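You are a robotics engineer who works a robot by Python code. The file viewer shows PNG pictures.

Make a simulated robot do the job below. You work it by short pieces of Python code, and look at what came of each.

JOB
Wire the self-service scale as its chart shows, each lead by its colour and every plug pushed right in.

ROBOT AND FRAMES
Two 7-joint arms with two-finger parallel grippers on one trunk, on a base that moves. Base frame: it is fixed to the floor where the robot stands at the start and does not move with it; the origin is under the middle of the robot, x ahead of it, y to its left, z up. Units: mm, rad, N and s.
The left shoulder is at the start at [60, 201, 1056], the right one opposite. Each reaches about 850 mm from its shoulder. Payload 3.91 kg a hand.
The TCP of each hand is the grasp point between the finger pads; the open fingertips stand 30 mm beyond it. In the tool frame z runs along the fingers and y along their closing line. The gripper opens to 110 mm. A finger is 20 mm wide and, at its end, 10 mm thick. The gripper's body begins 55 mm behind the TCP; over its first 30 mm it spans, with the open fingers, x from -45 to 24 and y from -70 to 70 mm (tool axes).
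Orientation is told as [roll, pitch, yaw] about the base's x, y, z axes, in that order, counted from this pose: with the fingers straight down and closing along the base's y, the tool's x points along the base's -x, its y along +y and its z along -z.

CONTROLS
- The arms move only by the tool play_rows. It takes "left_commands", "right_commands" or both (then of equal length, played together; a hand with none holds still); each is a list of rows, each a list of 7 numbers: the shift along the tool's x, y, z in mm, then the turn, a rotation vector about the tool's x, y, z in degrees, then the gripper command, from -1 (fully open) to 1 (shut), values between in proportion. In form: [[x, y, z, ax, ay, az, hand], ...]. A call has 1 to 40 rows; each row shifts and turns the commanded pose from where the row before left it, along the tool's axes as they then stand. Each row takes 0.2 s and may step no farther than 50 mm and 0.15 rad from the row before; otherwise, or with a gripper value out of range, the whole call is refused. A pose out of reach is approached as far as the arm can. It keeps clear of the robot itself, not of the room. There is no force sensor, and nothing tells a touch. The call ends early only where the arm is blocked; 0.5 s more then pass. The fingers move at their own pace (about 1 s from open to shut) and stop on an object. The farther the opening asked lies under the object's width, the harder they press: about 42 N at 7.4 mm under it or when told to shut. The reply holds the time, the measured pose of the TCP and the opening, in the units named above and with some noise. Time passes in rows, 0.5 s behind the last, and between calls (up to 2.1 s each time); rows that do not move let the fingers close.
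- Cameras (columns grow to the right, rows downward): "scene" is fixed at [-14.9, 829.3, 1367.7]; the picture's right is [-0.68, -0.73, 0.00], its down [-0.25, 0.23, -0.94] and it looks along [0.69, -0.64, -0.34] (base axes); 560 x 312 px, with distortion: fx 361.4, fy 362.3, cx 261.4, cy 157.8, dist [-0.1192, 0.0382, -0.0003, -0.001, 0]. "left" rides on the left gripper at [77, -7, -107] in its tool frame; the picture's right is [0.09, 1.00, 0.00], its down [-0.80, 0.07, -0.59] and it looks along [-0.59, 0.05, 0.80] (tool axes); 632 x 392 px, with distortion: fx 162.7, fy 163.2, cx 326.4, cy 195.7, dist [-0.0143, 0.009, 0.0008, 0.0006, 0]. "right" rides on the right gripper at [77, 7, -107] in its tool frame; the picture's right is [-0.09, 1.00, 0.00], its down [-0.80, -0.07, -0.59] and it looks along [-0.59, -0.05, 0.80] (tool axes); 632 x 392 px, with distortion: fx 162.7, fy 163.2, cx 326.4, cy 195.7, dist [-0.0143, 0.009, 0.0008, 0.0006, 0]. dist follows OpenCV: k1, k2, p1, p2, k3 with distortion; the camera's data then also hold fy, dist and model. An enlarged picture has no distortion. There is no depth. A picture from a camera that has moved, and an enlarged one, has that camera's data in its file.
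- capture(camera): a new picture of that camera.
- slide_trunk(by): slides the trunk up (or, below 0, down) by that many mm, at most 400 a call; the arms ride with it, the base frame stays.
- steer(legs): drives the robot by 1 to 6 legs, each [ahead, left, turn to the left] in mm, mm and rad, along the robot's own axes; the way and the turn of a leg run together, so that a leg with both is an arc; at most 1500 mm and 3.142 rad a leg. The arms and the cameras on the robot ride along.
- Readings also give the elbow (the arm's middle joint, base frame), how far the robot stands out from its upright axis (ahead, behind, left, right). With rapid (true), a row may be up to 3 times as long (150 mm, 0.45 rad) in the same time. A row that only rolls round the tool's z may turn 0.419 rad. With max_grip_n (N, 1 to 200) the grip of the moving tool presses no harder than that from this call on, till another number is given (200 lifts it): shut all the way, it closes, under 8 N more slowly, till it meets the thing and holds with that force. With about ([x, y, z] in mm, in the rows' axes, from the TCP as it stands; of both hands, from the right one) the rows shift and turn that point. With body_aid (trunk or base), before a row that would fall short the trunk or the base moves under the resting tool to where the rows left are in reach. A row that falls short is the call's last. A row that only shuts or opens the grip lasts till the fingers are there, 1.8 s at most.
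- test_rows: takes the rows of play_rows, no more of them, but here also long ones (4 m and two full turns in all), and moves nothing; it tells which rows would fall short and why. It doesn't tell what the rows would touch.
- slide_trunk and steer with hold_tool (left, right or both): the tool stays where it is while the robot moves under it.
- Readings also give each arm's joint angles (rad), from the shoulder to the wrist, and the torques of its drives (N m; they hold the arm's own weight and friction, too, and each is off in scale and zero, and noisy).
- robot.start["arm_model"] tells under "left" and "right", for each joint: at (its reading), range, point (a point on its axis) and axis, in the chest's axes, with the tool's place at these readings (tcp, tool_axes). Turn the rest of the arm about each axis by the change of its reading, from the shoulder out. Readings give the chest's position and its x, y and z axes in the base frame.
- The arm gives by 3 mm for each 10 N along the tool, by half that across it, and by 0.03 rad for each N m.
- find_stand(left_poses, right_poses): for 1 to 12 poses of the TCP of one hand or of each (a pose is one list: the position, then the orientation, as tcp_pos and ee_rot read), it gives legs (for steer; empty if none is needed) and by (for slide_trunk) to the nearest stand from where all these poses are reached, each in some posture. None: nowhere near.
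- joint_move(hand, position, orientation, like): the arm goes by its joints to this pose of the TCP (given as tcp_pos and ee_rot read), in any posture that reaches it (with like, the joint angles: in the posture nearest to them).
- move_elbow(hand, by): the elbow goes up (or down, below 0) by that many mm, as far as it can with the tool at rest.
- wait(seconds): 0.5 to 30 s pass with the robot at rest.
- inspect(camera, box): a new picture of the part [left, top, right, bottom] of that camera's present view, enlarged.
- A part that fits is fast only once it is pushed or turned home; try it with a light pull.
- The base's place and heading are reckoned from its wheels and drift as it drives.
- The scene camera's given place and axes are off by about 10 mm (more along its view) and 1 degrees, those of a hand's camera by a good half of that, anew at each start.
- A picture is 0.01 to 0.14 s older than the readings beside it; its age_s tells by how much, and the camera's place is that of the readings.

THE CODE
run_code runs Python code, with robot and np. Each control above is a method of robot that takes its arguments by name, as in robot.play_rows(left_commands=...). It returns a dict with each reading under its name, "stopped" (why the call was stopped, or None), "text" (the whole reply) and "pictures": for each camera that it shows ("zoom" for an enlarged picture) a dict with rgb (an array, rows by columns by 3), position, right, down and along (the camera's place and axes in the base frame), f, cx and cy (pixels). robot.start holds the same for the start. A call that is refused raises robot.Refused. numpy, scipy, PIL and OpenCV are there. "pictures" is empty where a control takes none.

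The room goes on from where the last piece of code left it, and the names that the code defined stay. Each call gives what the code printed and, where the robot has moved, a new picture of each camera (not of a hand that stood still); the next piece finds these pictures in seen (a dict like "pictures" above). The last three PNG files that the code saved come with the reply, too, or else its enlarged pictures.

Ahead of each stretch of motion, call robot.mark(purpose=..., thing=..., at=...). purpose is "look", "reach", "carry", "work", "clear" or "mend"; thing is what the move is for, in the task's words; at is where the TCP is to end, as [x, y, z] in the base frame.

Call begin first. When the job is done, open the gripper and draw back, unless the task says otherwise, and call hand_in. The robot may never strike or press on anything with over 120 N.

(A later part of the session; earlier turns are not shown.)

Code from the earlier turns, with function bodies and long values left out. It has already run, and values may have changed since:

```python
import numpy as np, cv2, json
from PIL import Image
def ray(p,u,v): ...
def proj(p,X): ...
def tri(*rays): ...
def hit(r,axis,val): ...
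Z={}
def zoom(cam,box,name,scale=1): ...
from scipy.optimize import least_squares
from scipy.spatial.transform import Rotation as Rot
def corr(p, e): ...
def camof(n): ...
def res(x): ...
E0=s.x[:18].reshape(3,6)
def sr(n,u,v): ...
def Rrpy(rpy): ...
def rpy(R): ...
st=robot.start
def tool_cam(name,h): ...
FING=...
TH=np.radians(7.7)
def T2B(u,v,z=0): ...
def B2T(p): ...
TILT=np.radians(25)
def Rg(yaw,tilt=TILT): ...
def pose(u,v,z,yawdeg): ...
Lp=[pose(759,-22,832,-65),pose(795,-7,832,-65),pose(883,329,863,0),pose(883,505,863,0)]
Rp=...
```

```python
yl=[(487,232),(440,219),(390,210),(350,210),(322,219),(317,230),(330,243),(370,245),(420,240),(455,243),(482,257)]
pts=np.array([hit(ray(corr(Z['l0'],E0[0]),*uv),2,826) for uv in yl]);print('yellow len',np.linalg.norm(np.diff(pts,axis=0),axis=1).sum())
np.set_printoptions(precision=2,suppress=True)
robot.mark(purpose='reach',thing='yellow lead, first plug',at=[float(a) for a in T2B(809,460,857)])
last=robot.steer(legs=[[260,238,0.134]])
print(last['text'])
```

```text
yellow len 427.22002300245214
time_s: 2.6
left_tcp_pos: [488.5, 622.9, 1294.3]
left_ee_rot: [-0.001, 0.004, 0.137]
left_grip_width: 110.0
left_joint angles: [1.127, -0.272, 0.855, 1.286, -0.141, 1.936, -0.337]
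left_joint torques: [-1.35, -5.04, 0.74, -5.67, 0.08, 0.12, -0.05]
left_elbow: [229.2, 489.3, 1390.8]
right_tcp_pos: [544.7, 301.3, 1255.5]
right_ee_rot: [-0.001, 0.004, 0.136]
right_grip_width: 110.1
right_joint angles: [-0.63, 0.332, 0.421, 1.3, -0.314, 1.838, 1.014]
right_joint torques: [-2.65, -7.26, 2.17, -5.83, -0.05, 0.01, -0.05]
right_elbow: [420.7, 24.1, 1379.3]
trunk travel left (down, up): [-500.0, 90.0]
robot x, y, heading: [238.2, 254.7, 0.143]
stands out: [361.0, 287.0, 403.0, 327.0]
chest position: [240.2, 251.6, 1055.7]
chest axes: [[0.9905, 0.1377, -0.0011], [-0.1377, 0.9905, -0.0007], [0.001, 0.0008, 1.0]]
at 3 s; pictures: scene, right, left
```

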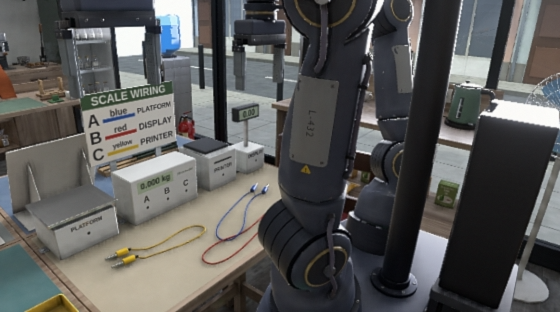

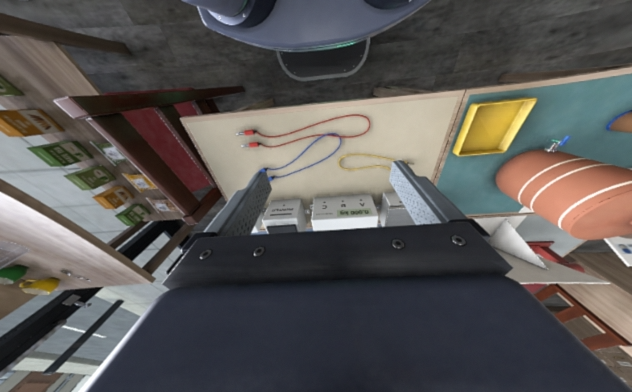

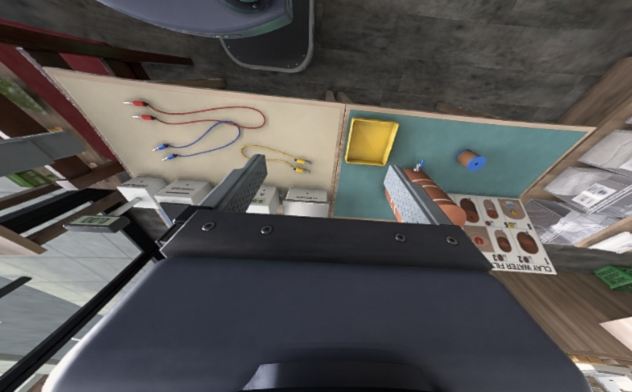

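```python
SOCK={'PLAT':np.array([827.2,621.9,863]),'A':np.array([850.3,446.8,863]),'B':np.array([859.7,376.8,863]),'C':np.array([869.3,306.5,863]),'PRN':np.array([891.1,146.2,863]),'DIS':np.array([913.4,-23.8,863])}
def zoom_at(cam,X,name,scale=1,w=None):
    p=robot.capture(camera=cam)['pictures'][cam]
    u,v=proj(p,X);H,W=p['rgb'].shape[:2]
    if w is None: w=106 if cam!='scene' else 94
    h=int(round(w*H/W))
    l=int(np.clip(round(u-w/2),0,W-w));t=int(np.clip(round(v-h/2),0,H-h))
    return zoom(cam,[l,t,l+w,t+h],name,scale)
def montage(names,out,cols=2):
    ims=[Z[n]['rgb'] if isinstance(n,str) else n for n in names]
    H=max(i.shape[0] for i in ims);W=max(i.shape[1] for i in ims);rows=(len(ims)+cols-1)//cols
    M=np.zeros((rows*H,cols*W,3),np.uint8)
    for k,i in enumerate(ims): M[k//cols*H:k//cols*H+i.shape[0],k%cols*W:k%cols*W+i.shape[1]]=i
    Image.fromarray(M).save(out)
zoom('right',[260,175,366,241],'r10');zoom('right',[320,170,426,236],'r11');zoom('right',[225,115,331,181],'r12');zoom('right',[320,115,426,181],'r13')
zoom('left',[110,150,216,216],'l10');zoom('left',[235,150,341,216],'l11');zoom('left',[105,90,211,156],'l12');zoom('left',[230,115,336,181],'l13')
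montage(['r10','r11','r12','r13'],'m1.png');montage(['l10','l11','l12','l13'],'m2.png')
for h in('left','right'):
    R=Rrpy(last[h+'_ee_rot']);p=seen[h]
    print(h,R.T@(p['position']-np.array(last[h+'_tcp_pos'])),[R.T@p[k] for k in('right','down','along')],p['position'],Z[h[0]+'10']['position'],last['pictures'].keys())
```

```text
left [  78.24   -7.25 -108.08] [array([0.09, 1.  , 0.  ]), array([-0.8 ,  0.07, -0.6 ]), array([-0.59,  0.05,  0.8 ])] [ 412.4  605.2 1402.7] [ 412.4  605.2 1402.7] dict_keys([])
right [  76.42    5.85 -105.7 ] [array([-0.09,  1.  , -0.  ]), array([-0.8 , -0.07, -0.6 ]), array([-0.59, -0.05,  0.8 ])] [ 468.6  296.9 1361.5] [ 468.6  296.9 1361.5] dict_keys([])
at 3 s; pictures: l13.png, m1.png, m2.png
```

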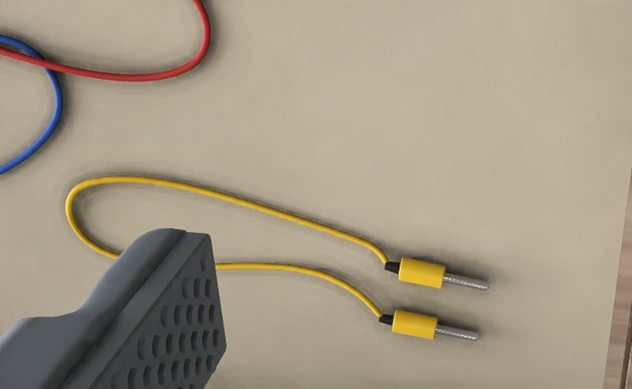

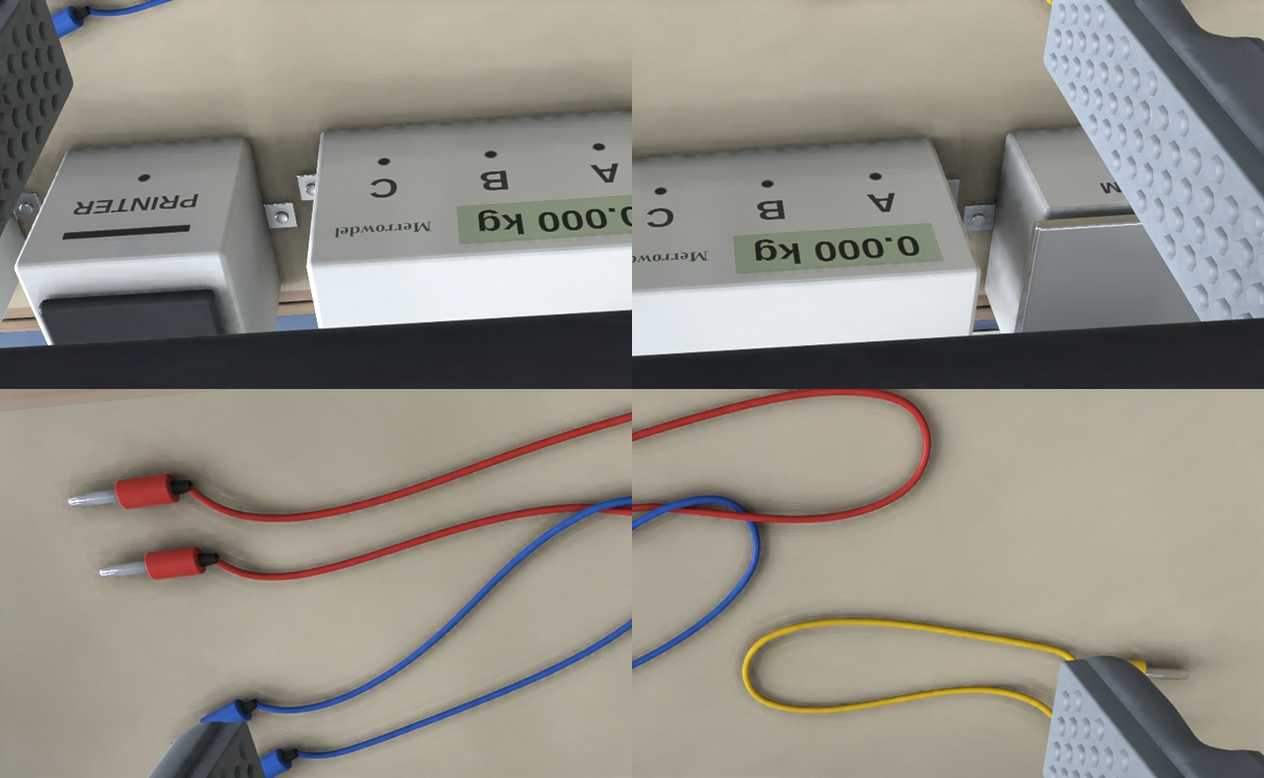

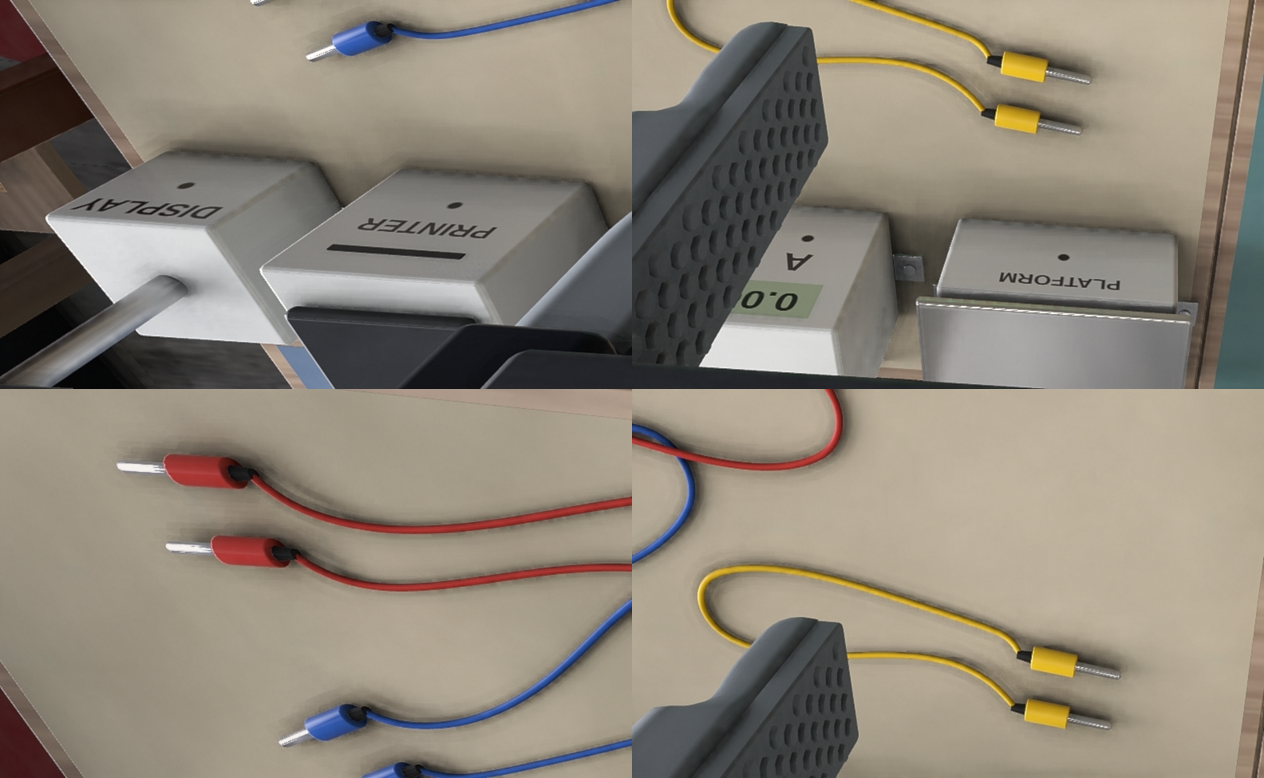

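```python
from scipy import ndimage as ndi
def blob(name,u,v,R=14):
    g=Z[name]['rgb'].astype(float).mean(2);u0=int(round(u));v0=int(round(v))
    t=max(v0-R,0);l=max(u0-R,0);pa=g[t:v0+R+1,l:u0+R+1]
    sm=ndi.gaussian_filter(pa,1);lo=np.percentile(sm,1);bg=np.percentile(pa,70)
    lab,n=ndi.label(sm<(lo+bg)/2);c=ndi.center_of_mass(lab>0,lab,range(1,n+1))
    k=np.argmin([np.hypot(a+t-v,b+l-u) for a,b in c])+1
    m=ndi.binary_dilation(lab==k,iterations=2);w=np.clip((bg-pa)/(bg-lo),0,1)*m;w[w<.15]=0
    a,b=ndi.center_of_mass(w);return (b+l,a+t),w.sum()
OBS=[]  # (point, picture name, uv, sigma px)
STN={}  # picture name -> station key
def add(pt,n,uv,sig=1.): OBS.append((pt,n,np.array(uv,float),sig))
for pt,n,uv in [('PRN','r10',(144,177)),('C','r10',(384,161)),('B','r10',(490,154)),('A','r10',(599,146)),('DIS','l10',(186,185)),('PRN','l10',(454,205)),('A','l11',(175,238)),('PLAT','l11',(431,257)),
  ('PLAT','s3',(337,188)),('A','s4',(256,226)),('B','s4',(330,194)),('C','s4',(398,164)),('PRN','s5',(260,247)),('DIS','s5',(361,203))]:
    c,a=blob(n,*uv,R=10);add(pt,n,c,.4);print(pt,n,np.array(c),a)
# plug tips (t) and cable exits (e)
for pt,n,uv in [('r1t','r12',(69,112)),('r1e','r12',(191,96)),('r2t','r12',(100,183)),('r2e','r12',(218,169)),('b1e','r12',(257,315)),('b2e','r12',(298,365)),('y1t','r13',(554,285)),
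 ('r1t','l12',(118,78)),('r1e','l12',(250,86)),('r2t','l12',(166,158)),('r2e','l12',(295,165)),('b1t','l12',(280,354)),('b1e','l12',(365,324)),('b2t','l10',(307,57)),('b2e','l10',(392,30)),
 ('y1t','l13',(488,286)),('y1e','l13',(385,265)),('y2t','l13',(479,336)),('y2e','l13',(379,318)),
 ('y2t','s2',(163.5,190)),('y2e','s2',(369,104)),('y1t','s2',(212,249)),('y1e','s2',(423,157)),('b2t','s5',(364.5,274.5)),('b1t','s5',(399,279))]: add(pt,n,uv,1.2)
def station(n):
    return None if n[0]=='s' else (n[0],)+tuple(np.round(Z[n]['position'],1))
PRI=[]  # extra residual functions
def BA(verbose=True,spos=.5,srot=.0008):
    global E,PT,SE
    pts=sorted({o[0] for o in OBS});sts=sorted({station(o[1]) for o in OBS if station(o[1])})
    X0=[]
    for p in pts:
        if p in PT: X0.append(PT[p]);continue
        rs=[ray(corr(Z[o[1]],E[camof(o[1])]),*o[2]) for o in OBS if o[0]==p]
        X0.append(tri(*rs)[0] if len(rs)>1 else hit(rs[0],2,835))
    def un(x): return x[:18].reshape(3,6),dict(zip(pts,x[18:18+3*len(pts)].reshape(-1,3))),dict(zip(sts,x[18+3*len(pts):].reshape(-1,6)))
    def rs(x):
        e,X,S=un(x);r=[];cache={}
        for p,n,uv,sg in OBS:
            if n not in cache: cache[n]=corr(Z[n],e[camof(n)]+(S[station(n)] if station(n) else 0))
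            r+=list((proj(cache[n],X[p])-uv)/sg)
        r+=list((e[:2,:3]/3.5).ravel())+list((e[:2,3:]/0.007).ravel())+list(e[2,:3]/15)+list(e[2,3:]/0.02)
        for s in S.values(): r+=list(s[:3]/spos)+list(s[3:]/srot)
        for f in PRI: r+=list(f(e,X))
        return np.array(r)
    s=least_squares(rs,np.r_[E.ravel(),np.concatenate(X0),np.concatenate([SE.get(k,np.zeros(6)) for k in sts])],x_scale='jac',loss='soft_l1',f_scale=2)
    E,X,SE=un(s.x);PT.update(X)
    C=np.sqrt(np.diag(np.linalg.inv(s.jac.T@s.jac)))
    if verbose:
        print('cost',s.cost,len(s.fun));print(np.c_[E[:,:3],np.degrees(E[:,3:])]);print(np.c_[C[:18].reshape(3,6)[:,:3],np.degrees(C[:18].reshape(3,6)[:,3:])])
        for i,p in enumerate(pts): print(p,PT[p],B2T(PT[p]),C[18+3*i:21+3*i])
        for i,o in enumerate(OBS):
            if np.abs(s.fun[2*i:2*i+2]).max()>2.5: print('  big',o[0],o[1],s.fun[2*i:2*i+2]*o[3])
E=E0.copy();PT={};SE={}
SK=['PLAT','A','B','C','PRN','DIS']
def pri_s(e,X):
    r=[(X[k][2]-X['B'][2])/.4 for k in SK if k!='B']
    d=X['PLAT']-X['DIS'];n=np.array([d[1],-d[0],0]);n/=np.linalg.norm(n)
    r+=[((X[k]-X['DIS'])@n)/.7 for k in SK[1:-1]]
    pl=[k for k in X if k[0] in'yrb' and k[-1] in 'te' and len(k)==3]
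    r+=[(X[k][2]-X['y1t'][2])/1. for k in pl]
    return r
PRI=[pri_s];BA()
```

```text
PRN r10 [143.73 177.42] 63.526615235101104
C r10 [383.53 161.2 ] 64.91657428182425
B r10 [490.36 153.92] 66.33566330548364
A r10 [598.42 146.48] 67.58588284983202
DIS l10 [185.67 185.21] 70.59884838887837
PRN l10 [454.38 205.01] 67.57012835428864
A l11 [175.29 238.07] 59.21122257113089
PLAT l11 [431.22 256.95] 56.14718534610387
PLAT s3 [336.64 188.34] 86.06995151994983
A s4 [255.51 226.32] 62.46033203139449
B s4 [330.15 193.76] 53.15882569169398
C s4 [397.98 164.19] 45.66943560215805
PRN s5 [259.73 247.39] 27.943286323154066
DIS s5 [360.74 203.34] 20.5943012548358
cost 7.568272564627685 129
[[ 1.28  0.67  0.36 -0.77  0.08  0.09]
 [-0.67 -0.43 -0.41  0.49  0.25  0.13]
 [ 8.29 -0.28 11.63 -1.75  0.4  -0.6 ]]
[[3.27 2.89 2.71 0.33 0.23 0.24]
 [3.39 2.93 2.78 0.4  0.29 0.25]
 [5.75 7.82 8.7  0.36 0.33 0.4 ]]
A [834.9  447.39 870.53] [887.31 331.49 870.53] [7.6  3.55 8.82]
B [844.25 378.58 870.5 ] [887.37 262.05 870.5 ] [7.72 3.86 8.82]
C [853.53 309.78 870.48] [887.34 192.63 870.48] [7.87 4.41 8.82]
DIS [896.88 -13.91 870.5 ] [ 886.93 -133.96  870.5 ] [8.74 8.65 8.83]
PLAT [811.87 619.31 870.54] [887.53 504.95 870.54] [7.37 4.16 8.82]
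PRN [874.56 152.77 870.46] [887.14  34.22 870.46] [8.28 6.32 8.84]
b1e [737.15 102.52 836.29] [744.24   2.83 836.29] [6.64 6.95 9.28]
b1t [770.05  44.29 835.93] [769.04 -59.28 835.93] [7.23 7.87 9.28]
b2e [770.67 122.67 836.14] [780.16  18.31 836.14] [7.09 6.7  9.28]
b2t [803.01  63.99 835.98] [804.34 -44.17 835.98] [7.69 7.63 9.28]
r1e [610.95  88.39 836.14] [617.28   5.73 836.14] [5.2  7.02 9.22]
r1t [622.51  22.21 835.67] [619.87 -61.4  835.67] [5.43 8.11 9.31]
r2e [648.77  95.6  835.9 ] [655.73   7.81 835.9 ] [5.57 6.94 9.24]
r2t [660.18  28.79 835.95] [658.08 -59.93 835.95] [5.8  8.02 9.31]
y1e [693.16 548.19 835.83] [760.36 450.38 835.83] [5.98 3.46 9.24]
y1t [693.14 615.58 835.92] [769.37 517.16 835.92] [6.04 3.92 9.24]
y2e [731.93 548.74 835.76] [798.86 445.72 835.76] [6.53 3.53 9.25]
y2t [730.97 616.03 836.25] [806.92 512.54 836.25] [6.57 4.   9.25]
at 3 s; pictures: none, as the robot has not moved
```

```python
def cp(n): return corr(Z[n],E[camof(n)]+(SE.get(station(n),0) if station(n) else 0))
print('plate FR',B2T(tri(ray(cp('s3'),885/2,140/2),ray(cp('l11'),285,298),ray(cp('r11'),401,222))[0]))
print('plate FL',B2T(tri(ray(cp('s3'),366/2,340/2),ray(cp('l11'),558,315))[0]))
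print('scale top',B2T(tri(ray(cp('s4'),385/2,275/2),ray(cp('l11'),202,329),ray(cp('r11'),345,268))[0]))
p=dict(st['pictures']['right']);Z['rs']=p;p=tool_cam('rs','right')
for uv in[(190,235),(165,275),(472,218),(512,270),(165,288),(505,276)]: print(uv,hit(ray(p,*uv),2,-55),hit(ray(p,*uv),0,24))
def orth(R): U,_,Vt=np.linalg.svd(R);return U@Vt
MNT={'right':(np.array([77,7,-107.]),orth(np.array([[-.0885,.996,0],[-.802,-.071,-.593],[-.591,-.0525,.805]]).T)),
     'left':(np.array([77,-7,-107.]),orth(np.array([[.0885,.996,0],[-.802,.071,-.593],[-.591,.0525,.805]]).T))}
def tool_of(p,h):
    R=orth(np.array([p['right'],p['down'],p['along']]).T)@MNT[h][1].T
    return np.array(p['position'])-R@MNT[h][0],R
def now(h): return tool_of(robot.capture(camera=h)['pictures'][h],h)
def gcmd(w): return float(np.clip(1-w/55,-1,1))
def rows_from(p0,R0,poses,grips):
    rows=[]
    for (p,R),g in zip(poses,grips):
        rows.append([float(a) for a in np.r_[R0.T@(p-p0),np.degrees(Rot.from_matrix(R0.T@R).as_rotvec()),g]]);p0,R0=p,R
    return rows
from scipy.interpolate import PchipInterpolator
def path(p0,R0,wps,g0,g1=None,vmax=40,wmax=.12,gspan=(0,1),nmin=3,ease=True):
    # wps: list of (p,R); smooth curve through them
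    Ps=np.array([p0]+[w[0] for w in wps]);rv=np.array([Rot.from_matrix(R@R0.T).as_rotvec() for R in [R0]+[w[1] for w in wps]])
    seg=np.maximum(np.linalg.norm(np.diff(Ps,axis=0),axis=1)/vmax,np.linalg.norm(np.diff(rv,axis=0),axis=1)/wmax)+1e-6
    s=np.r_[0,np.cumsum(seg)];f=PchipInterpolator(s,np.c_[Ps,rv])
    n=max(nmin,int(np.ceil(s[-1]))+(2 if ease else 0))
    while True:
        w=np.ones(n)
        if ease and n>=5: w[0]=w[-1]=.35;w[1]=w[-2]=.75
        elif ease and n>=3: w[0]=w[-1]=.6
        t=np.cumsum(w)/w.sum();q=f(t*s[-1])
        poses=[(a[:3],Rot.from_rotvec(a[3:]).as_matrix()@R0) for a in q]
        gs=[g0 if g1 is None else g0+(g1-g0)*np.clip((a-gspan[0])/(gspan[1]-gspan[0]),0,1) for a in t]
        rows=rows_from(p0,R0,poses,gs);A=np.array(rows)
        if np.linalg.norm(A[:,:3],axis=1).max()<49 and np.radians(np.linalg.norm(A[:,3:6],axis=1)).max()<.147: return rows
        n+=1
def play(h,rows,**kw):
    global last
    last=robot.play_rows(**{h+'_commands':rows},**kw)
    p,R=now(h);print('stopped',last['stopped'],'t',last['time_s'],'tcp',np.array(last[h+'_tcp_pos']),'cam-tcp',p,'rpy',np.degrees(rpy(R)),'w',last[h+'_grip_width'],'\n q',last[h+'_joint angles'],'tq',last[h+'_joint torques'],'elbow',last[h+'_elbow'])
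    return last
def mark(purpose,thing,at): robot.mark(purpose=purpose,thing=thing,at=[float(round(a,1)) for a in at])
d=PT['y2t']-PT['y2e'];yaw=np.arctan2(d[1],d[0]);d/=np.linalg.norm(d)
G=PT['y2t']-45*d;G[2]=832
R1=Rg(yaw);p1=G-(27+70)*R1[:,2]
p0,R0=now('right');print(p0,p1,np.degrees(yaw))
rows=path(p0,R0,[(p1,R1)],-1,gcmd(30),gspan=(.2,.85))
print(len(rows),robot.test_rows(right_commands=rows+[[0,0,70,0,0,0,gcmd(30)]])['text'])
```

```text
plate FR [887.96 416.16 925.78]
plate FL [883.41 592.67 929.83]
scale top [887.72 373.42 960.27]
(190, 235) [ 21.61 -64.92 -55.  ] [ 24.   -61.84 -57.22]
(165, 275) [ -13.37 -103.11  -55.  ] [ 24.   -57.84 -76.52]
(472, 218) [ 21.6   68.81 -55.  ] [ 24.    66.25 -57.23]
(512, 270) [-25.39 111.35 -55.  ] [ 24.    62.3  -80.15]
(165, 288) [ -29.87 -114.89  -55.  ] [ 24.   -53.71 -81.3 ]
(505, 276) [-32.51 111.19 -55.  ] [ 24.    58.75 -81.94]
[ 545.7   300.45 1254.41] [732.2  530.05 919.91] 90.81746774510772
15 every row is in reach
at 3 s; pictures: scene
```

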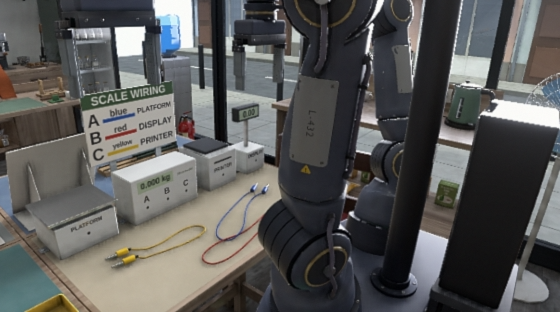

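```python
mark('reach','yellow lead, first plug',G-27*R1[:,2])
play('right',rows)
def nowcam(h): return robot.capture(camera=h)['pictures'][h]
zoom_at('right',PT['y2t']-30*d+np.array([-12,0,0]),'r20',2)
zoom_at('right',PT['PLAT'],'r21');zoom_at('right',PT['A'],'r22')
p,R=now('right');zoom_at('right',p+20*R[:,2],'r23',2)
montage(['r21','r22'],'m1.png')
```

```text
stopped None t 6.9 tcp [731.2 529.3 920.1] cam-tcp [730.57 530.82 920.67] rpy [ -0.07 -25.1   90.98] w 30.0 
 q [-0.333, 1.246, 0.599, 1.077, -0.682, 0.902, -0.496] tq [-5.85, -18.31, 5.39, -3.62, 0.11, -0.39, -0.01] elbow [616.3, 166.5, 1193.8]
at 7 s; pictures: scene, right, r22.png, r23.png, m1.png
```

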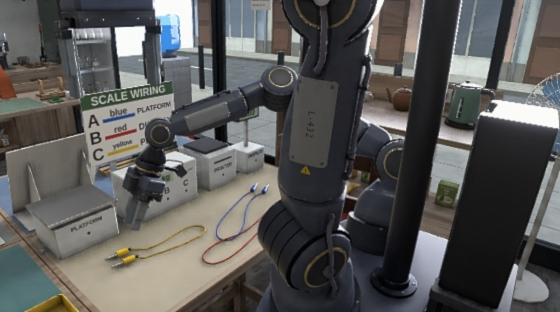

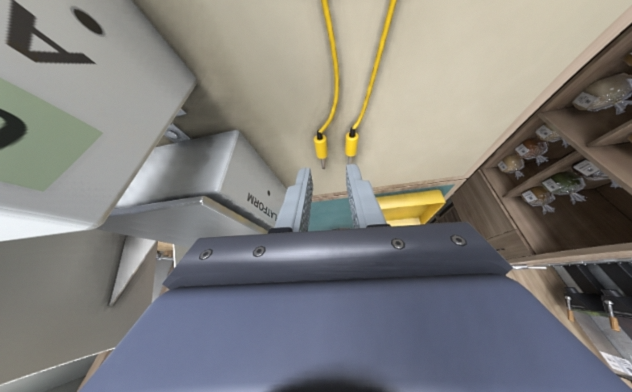

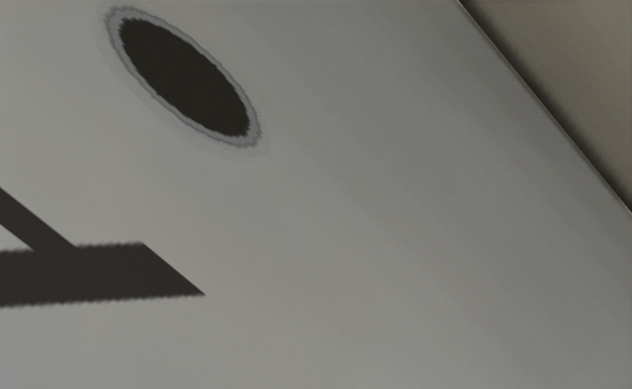

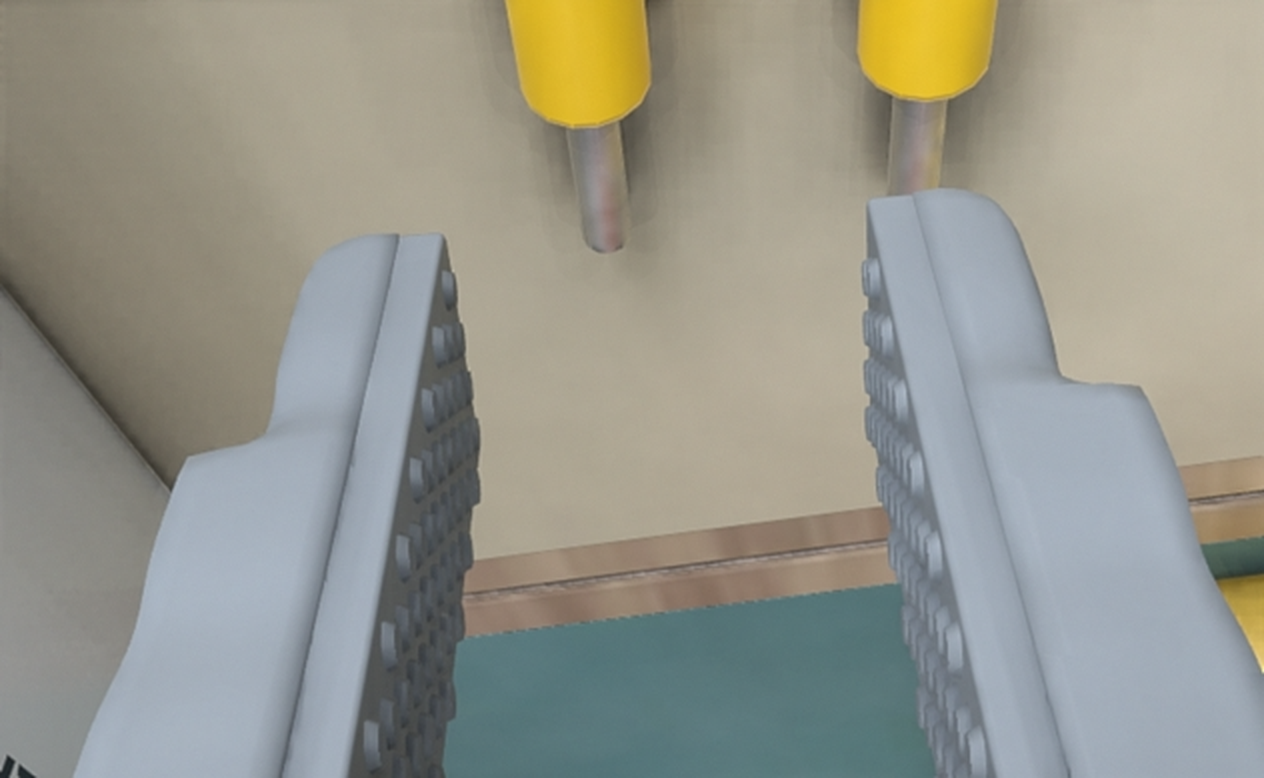

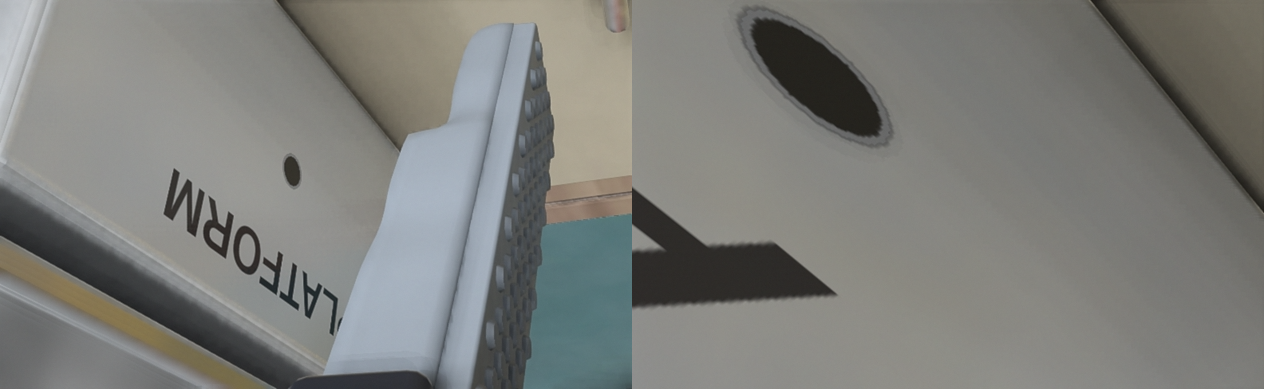

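```python
zoom('scene',[85,205,179,272],'s20',2)
Image.fromarray(Z['r20']['rgb']).resize((1264,778),Image.LANCZOS).save('r20b.png')
print(blob('r21',292,171,R=30),blob('r22',184,77,R=90))
```

```text
((np.float64(291.7018645446955), np.float64(170.73447421382664)), np.float64(400.3033171823539)) ((np.float64(183.95425114832727), np.float64(77.24601069350815)), np.float64(7780.679604833737))
at 7 s; pictures: s20.png, r20b.png
```

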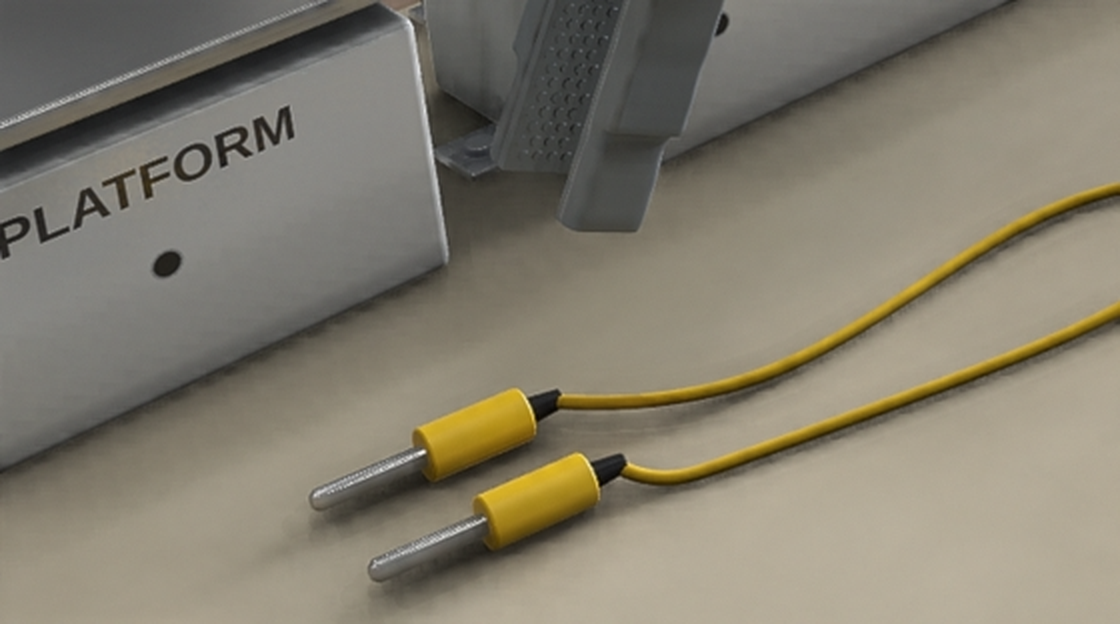

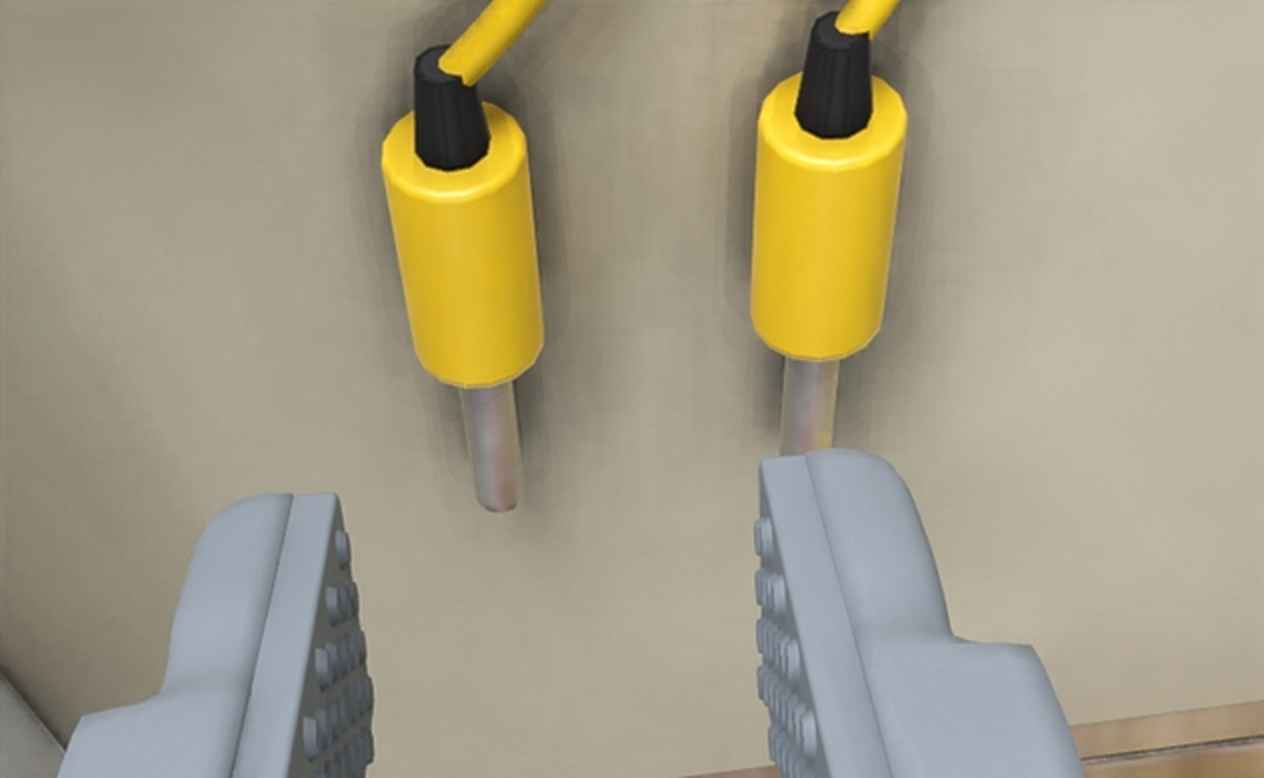

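```python
add('PLAT','r21',(291.7,170.7),.7);add('A','r22',(183.9,77.3),2)
add('y2e','r20',(219,32),1);add('y1e','r20',(420,15.5),1);add('y2t','r20',(249.5,252),1.5)
BA()
def incam(n,h,e=None):
    # picture's camera expressed in its own nominal tool frame
    p=dict(Z[n]);p['position']=MNT[h][0].copy();p['right'],p['down'],p['along']=MNT[h][1].T
    return corr(p,E[camof(h)] if e is None else e)
for nm,a,b,sg in(('-y',('rfa',735,197),('r23',443,235),1),('+y',('rfb',388,133),('r23',868,200),-1)):
    o1,d1=ray(incam(a[0],'right'),a[1]/2,a[2]/2);o2,d2=ray(incam(b[0],'right'),b[1]/2,b[2]/2)
    print(nm,tri((o1+np.array([0,40*sg,0]),d1),(o2,d2)))
p,R=now('right')
for X in[(10,-16,22),(-10,-16,22),(10,-16,30),(-10,-16,30)]: print(X,2*proj(cp('s20'),p+R@np.array(X)))
```

```text
cost 11.259372199027522 145
[[-0.43  2.44  3.46 -0.92 -0.02  0.06]
 [-3.61  2.07  3.36  0.33  0.03  0.11]
 [ 3.57  0.37 12.43 -1.73  0.59 -0.69]]
[[1.71 2.61 2.57 0.19 0.21 0.22]
 [2.42 2.65 2.14 0.18 0.24 0.23]
 [4.32 6.49 3.55 0.28 0.29 0.29]]
A [844.78 443.72 864.55] [896.62 326.53 864.55] [2.16 1.96 3.27]
B [854.17 374.25 864.61] [896.61 256.43 864.61] [2.19 2.14 3.27]
C [863.56 304.68 864.62] [896.6  186.23 864.62] [2.26 2.36 3.28]
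DIS [907.76 -23.44 864.59] [ 896.43 -144.86  864.59] [3.   3.67 3.3 ]
PLAT [821.13 617.62 864.65] [896.48 502.03 864.65] [2.25 1.78 3.21]
PRN [884.92 145.69 864.65] [896.46  25.81 864.65] [2.5  2.95 3.3 ]
b1e [745.72  95.2  830.14] [751.75  -5.57 830.14] [2.54 2.75 3.37]
b1t [779.08  36.17 829.84] [776.9  -68.54 829.84] [2.88 3.21 3.39]
b2e [779.67 115.5  830.  ] [788.12   9.99 830.  ] [2.55 2.78 3.38]
b2t [812.47  55.99 829.86] [812.65 -53.38 829.86] [2.91 3.26 3.39]
r1e [617.98  81.31 829.98] [623.3   -2.22 829.98] [2.51 2.4  3.32]
r1t [629.65  14.27 829.47] [625.89 -70.22 829.47] [2.72 2.68 3.33]
r2e [656.25  88.49 829.75] [662.19  -0.23 829.75] [2.49 2.48 3.34]
r2t [667.78  20.8  829.76] [664.55 -68.86 829.76] [2.69 2.77 3.34]
y1e [701.38 546.18 830.04] [768.24 447.28 830.04] [1.84 1.4  3.24]
y1t [701.56 613.88 829.77] [777.49 514.34 829.77] [1.87 1.46 3.25]
y2e [740.39 546.51 829.83] [806.93 442.38 829.83] [1.97 1.51 3.26]
y2t [739.69 614.41 830.21] [815.34 509.76 830.21] [1.94 1.56 3.23]
-y (array([ 10.6 , -16.98,  25.24]), [0.1, 0.1])
+y (array([10.37, 14.79, 25.49]), [0.0, 0.0])
(10, -16, 22) [574.02 159.36]
(-10, -16, 22) [505.68 156.53]
(10, -16, 30) [565.25 186.85]
(-10, -16, 30) [496.79 184.51]
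at 7 s; pictures: none, as the robot has not moved
```

```python
c=cp('r20')
print('front top',hit(ray(c,478/2,387/2),2,838),'rear ctr',hit(ray(c,454/2,150/2),2,830),'e',hit(ray(c,219,32),2,830),'t',hit(ray(c,249.5,252),2,830))
print('y1 front top',hit(ray(c,815/2,361/2),2,838),'rear ctr',hit(ray(c,833/2,118/2),2,830),'e',hit(ray(c,420,15.5),2,830))
CORN={'right':np.array([10.5,-1.1,25.4])}
ZP=830.0
def grasp_pose(h,front,dirv,back=23.5,low=6.5):
    yaw=np.arctan2(dirv[1],dirv[0]);R=Rg(yaw);dv=np.array([np.cos(yaw),np.sin(yaw),0])
    c=np.array([front[0],front[1],ZP-low])-back*dv
    return c-R@CORN[h],R
front=hit(ray(c,478/2,387/2),2,838);d=hit(ray(c,249.5,252),2,830)-hit(ray(c,219,32),2,830)
pg,Rgp=grasp_pose('right',front,d);p0,R0=now('right');print(pg,np.degrees(rpy(Rgp)),R0.T@(pg-p0))
mark('reach','yellow lead, first plug',pg)
play('right',path(p0,R0,[(pg,Rgp)],gcmd(30),gcmd(27),vmax=22,gspan=(0,.4)))
p,R=now('right');print('corner',p+R@CORN['right'],'err',p-pg)
zoom_at('right',p+R@np.array([-5,0,20]),'r30',2,w=130);zoom('scene',[85,215,179,268],'s30',2)
```

```text
front top [739.95 583.67 838.  ] rear ctr [739.87 557.05 830.  ] e [740.37 546.38 830.  ] t [739.79 614.82 830.  ]
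y1 front top [702.24 583.46 838.  ] rear ctr [701.3  556.74 830.  ] e [701.4  546.27 830.  ]
[739.07 558.94 850.96] [ -0.   -25.    90.49] [ 4.23 -8.88 75.01]
stopped None t 8.6 tcp [738.1 558.3 851.4] cam-tcp [739.87 558.59 851.56] rpy [  0.08 -24.95  90.29] w 26.9 
 q [-0.37, 1.426, 0.559, 0.934, -0.698, 0.843, -0.529] tq [-6.34, -19.5, 4.47, -3.36, 0.03, -0.36, 0.04] elbow [621.2, 199.1, 1142.4]
corner [740.93 559.79 824.1 ] err [ 0.8  -0.36  0.6 ]
at 9 s; pictures: scene, right, r30.png, s30.png
```

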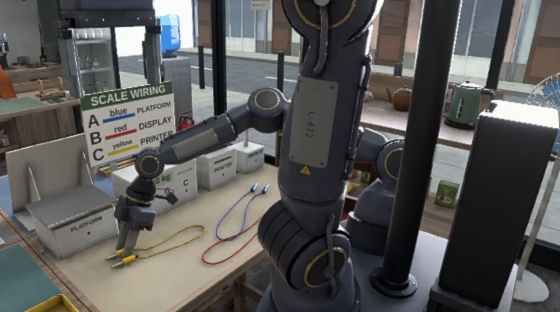

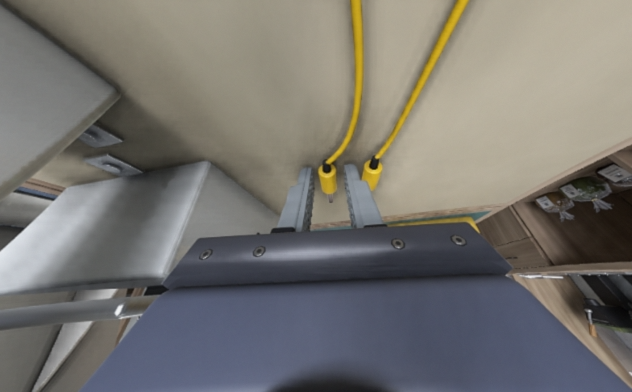

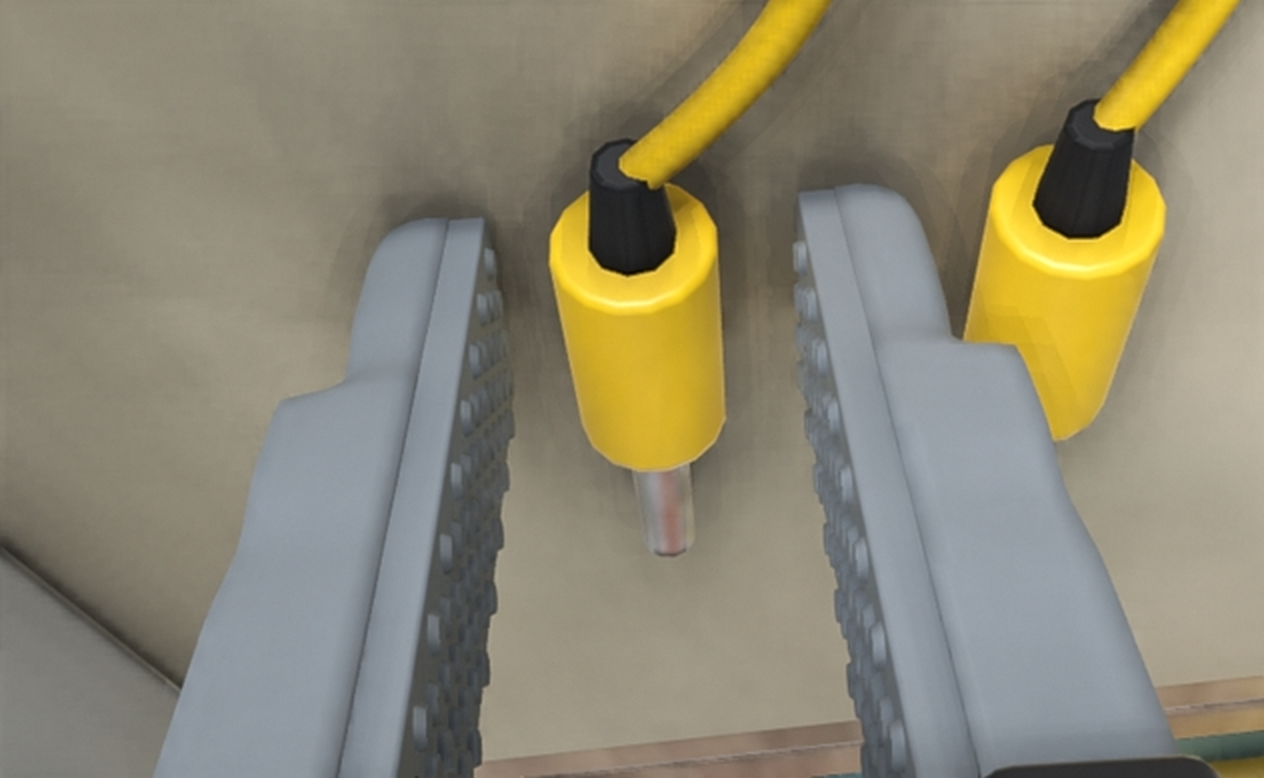

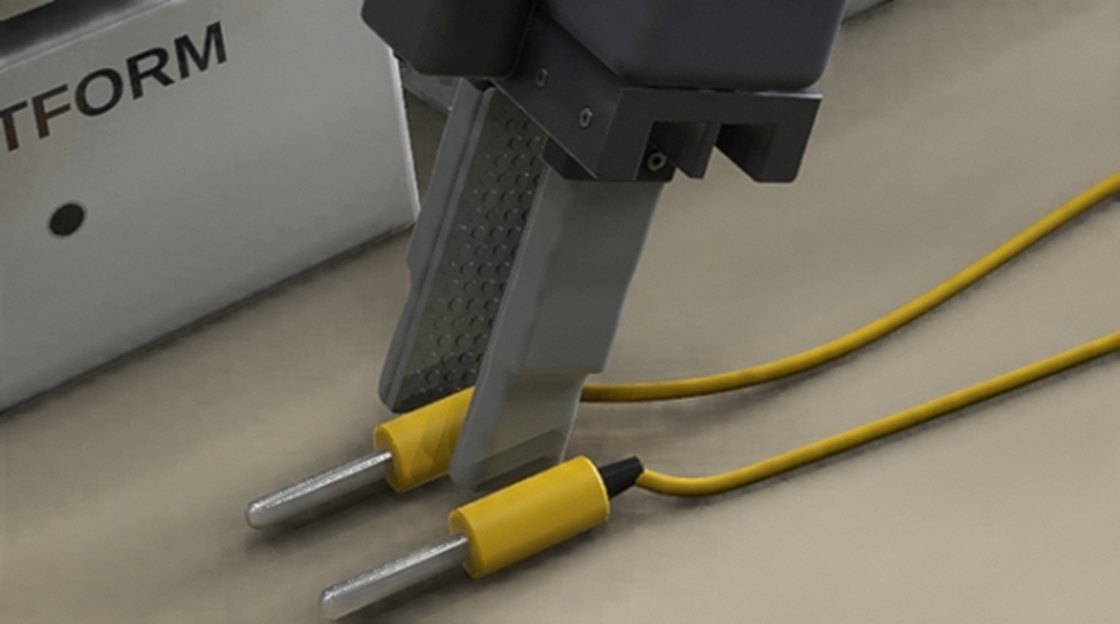

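```python
add('y2e','r30',(617/2,163/2),1);add('y1e','r30',(1098/2,122/2),1)
c=cp('r30')
for k,uv in(('y2e',(617/2,163/2)),('y1e',(549,61))): print(k,hit(ray(c,*uv),2,830),PT[k])
print('rear',hit(ray(c,634/2,247/2),2,830),'front top',hit(ray(c,657/2,471/2),2,838),'diam',np.linalg.norm(hit(ray(c,550/2,255/2),2,830)-hit(ray(c,719/2,240/2),2,830)))
print(tri(ray(cp('r20'),219,32),ray(c,617/2,163/2),ray(cp('s20'),560/2,401/2)))
mark('reach','yellow lead, first plug',pg)
play('right',[[0,0,0,0,0,0,1]])
p,R=now('right');zoom_at('right',p+R@np.array([-10,0,25]),'r31',2);zoom('scene',[85,215,179,268],'s31',2)
```

```text
y2e [742.28 546.94 830.  ] [740.39 546.51 829.83]
y1e [702.99 546.74 830.  ] [701.38 546.18 830.04]
rear [741.67 558.27 830.  ] front top [741.56 584.68 838.  ] diam 15.102609874496117
(array([741.07, 547.01, 829.06]), [0.6, 1.4, 1.0])
stopped None t 9.3 tcp [738.2 558.5 851.4] cam-tcp [740.05 558.82 851.53] rpy [  0.11 -24.89  90.27] w 13.6 
 q [-0.372, 1.428, 0.559, 0.93, -0.698, 0.846, -0.531] tq [-6.67, -18.87, 4.81, -3.64, 0.16, -0.32, -0.04] elbow [621.0, 202.0, 1140.9]
at 9 s; pictures: scene, right, r31.png, s31.png
```

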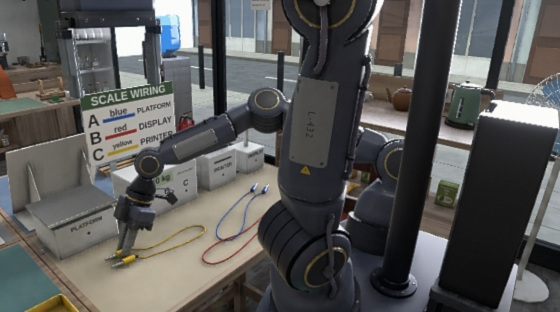

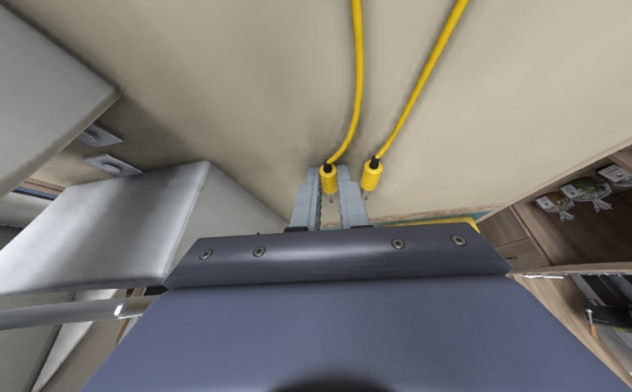

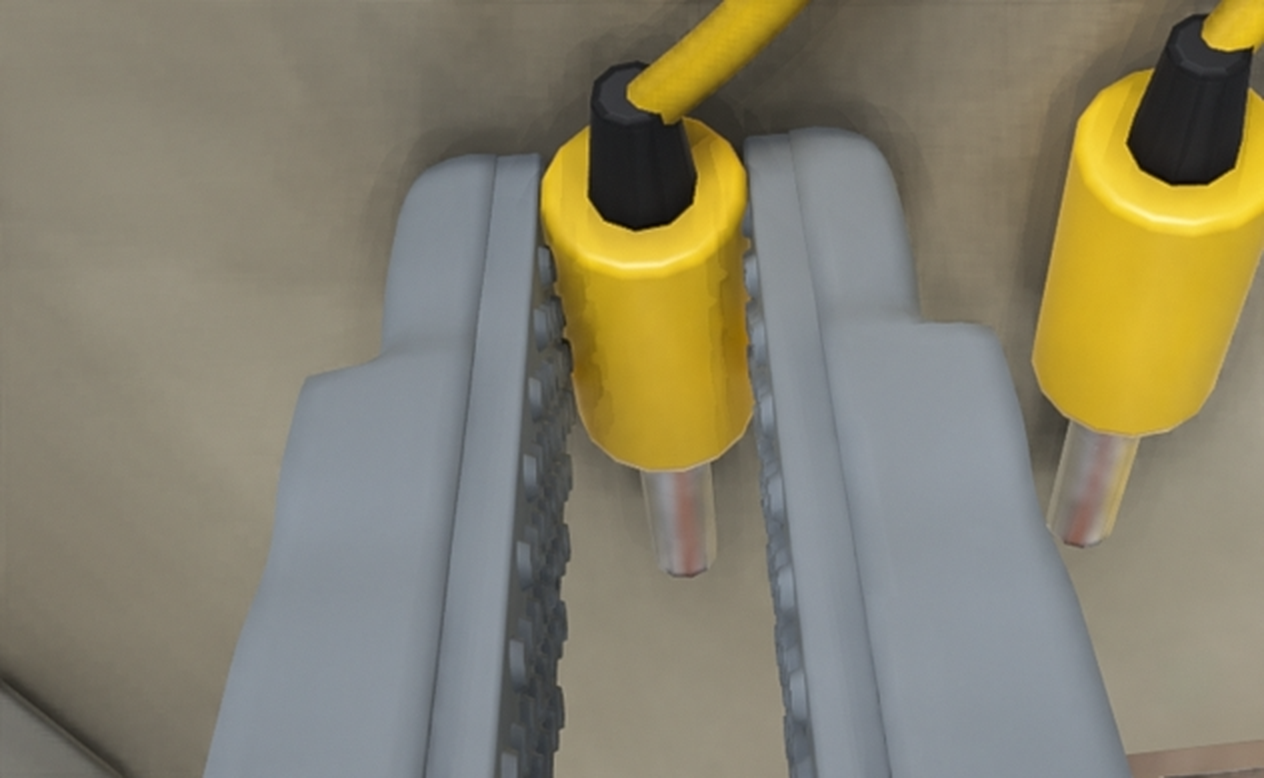

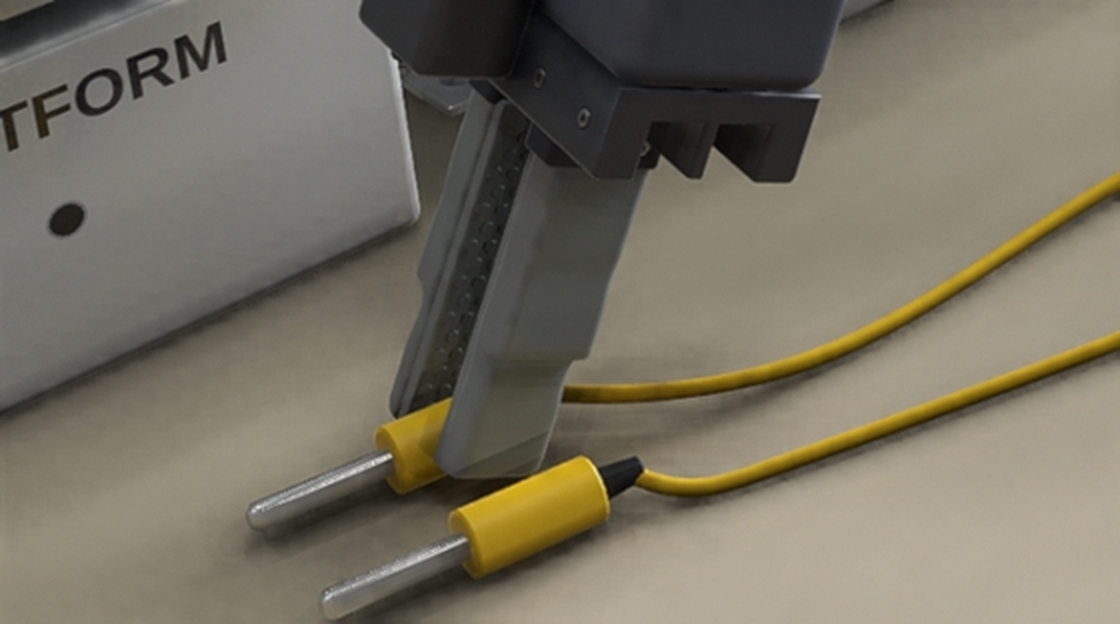

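```python
BA(verbose=False,spos=.8,srot=.001);print(E[1][:3],np.degrees(E[1][3:]),{k:PT[k] for k in('y2e','y2t','PRN','A')})
c=cp('r30');ZP=float(np.mean([PT[k][2] for k in('y2e','y1e')]))
def cpn(n): return corr(Z[n],E[camof(n)])
# plug in the tool frame, from the picture before closing (same pose) and after closing
p,R=tool_of(Z['r31'],'right');c=cpn('r31');zp=ZP-(cp('r30')['position'][2]-cpn('r30')['position'][2])
e=hit(ray(c,627/2,92/2),2,zp);f=hit(ray(c,667/2,471/2),2,zp+7.5);t=hit(ray(c,687/2,566/2),2,zp);rc=hit(ray(c,644/2,195/2),2,zp)
print(zp,e,rc,f,t)
ax=(t-e)/np.linalg.norm(t-e);tip=e+68*ax
HOLD={'right':dict(tip=R.T@(tip-p),ax=R.T@ax,e=R.T@(e-p))};print(HOLD)
def normal():
    d=PT['PLAT']-PT['DIS'];n=np.array([d[1],-d[0],0]);return n/np.linalg.norm(n)
def ins_pose(h,S,gap):
    n=normal();a=HOLD[h]['ax'];y=np.array([0,1.,0]);y=y-(y@a)*a;y/=np.linalg.norm(y)
    Y=np.array([-n[1],n[0],0]);R=np.c_[n,Y,np.cross(n,Y)]@np.c_[a,y,np.cross(a,y)].T
    return S-gap*n-R@HOLD[h]['tip'],R
p2,R2=ins_pose('right',PT['PRN'],14);print(p2,np.degrees(rpy(R2)),np.degrees(np.arctan2(normal()[1],normal()[0])))
p0,R0=now('right')
wps=[(p0+np.array([-3,-5,35]),R0),(T2B(795,300,910),Rg(np.radians(45))),(T2B(812,70,895),Rg(np.radians(10))),(p2,R2)]
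rows=path(p0,R0,wps,1,vmax=32)
print(len(rows),robot.test_rows(right_commands=rows)['text'])
```

```text
[-2.56  2.28  3.39] [ 0.34 -0.    0.09] {'y2e': array([740.33, 546.75, 830.34]), 'y2t': array([739.6 , 614.59, 830.69]), 'PRN': array([884.79, 146.2 , 865.14]), 'A': array([844.59, 444.04, 865.04])}
830.5885370843655 [740.57 546.82 830.59] [740.19 558.01 830.59] [740.44 585.05 838.09] [739.9  617.37 830.59]
{'right': {'tip': array([-41.99,  -0.22,  42.57]), 'ax': array([-0.91,  0.  ,  0.42]), 'e': array([19.69, -0.5 , 13.95])}}
[815.36 137.26 886.08] [  0.   -24.89   7.48] 7.70521864252819
20 every row is in reach
at 9 s; pictures: scene
```

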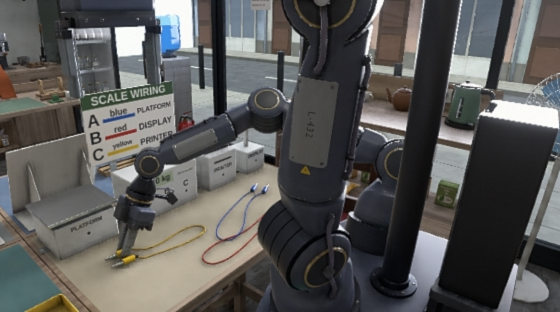

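```python
mark('carry','yellow lead, plug for PRINTER',p2)
play('right',rows)
p,R=now('right');zoom_at('right',p+R@np.array([-15,0,27]),'r40',2);zoom_at('scene',PT['PRN']-20*normal(),'s40',2)
print(p-p2)
```

```text
stopped None t 14.4 tcp [814.5 134.8 885.3] cam-tcp [816.4  136.2  885.02] rpy [ -0.1  -25.12   7.4 ] w 13.6 
 q [-0.201, 0.705, -0.223, 1.794, -0.768, 0.295, 0.691] tq [-4.87, -12.59, 1.76, -4.06, -0.08, -0.3, -0.06] elbow [546.7, 42.5, 1313.9]
[ 1.04 -1.06 -1.06]
at 14 s; pictures: scene, right, r40.png, s40.png
```

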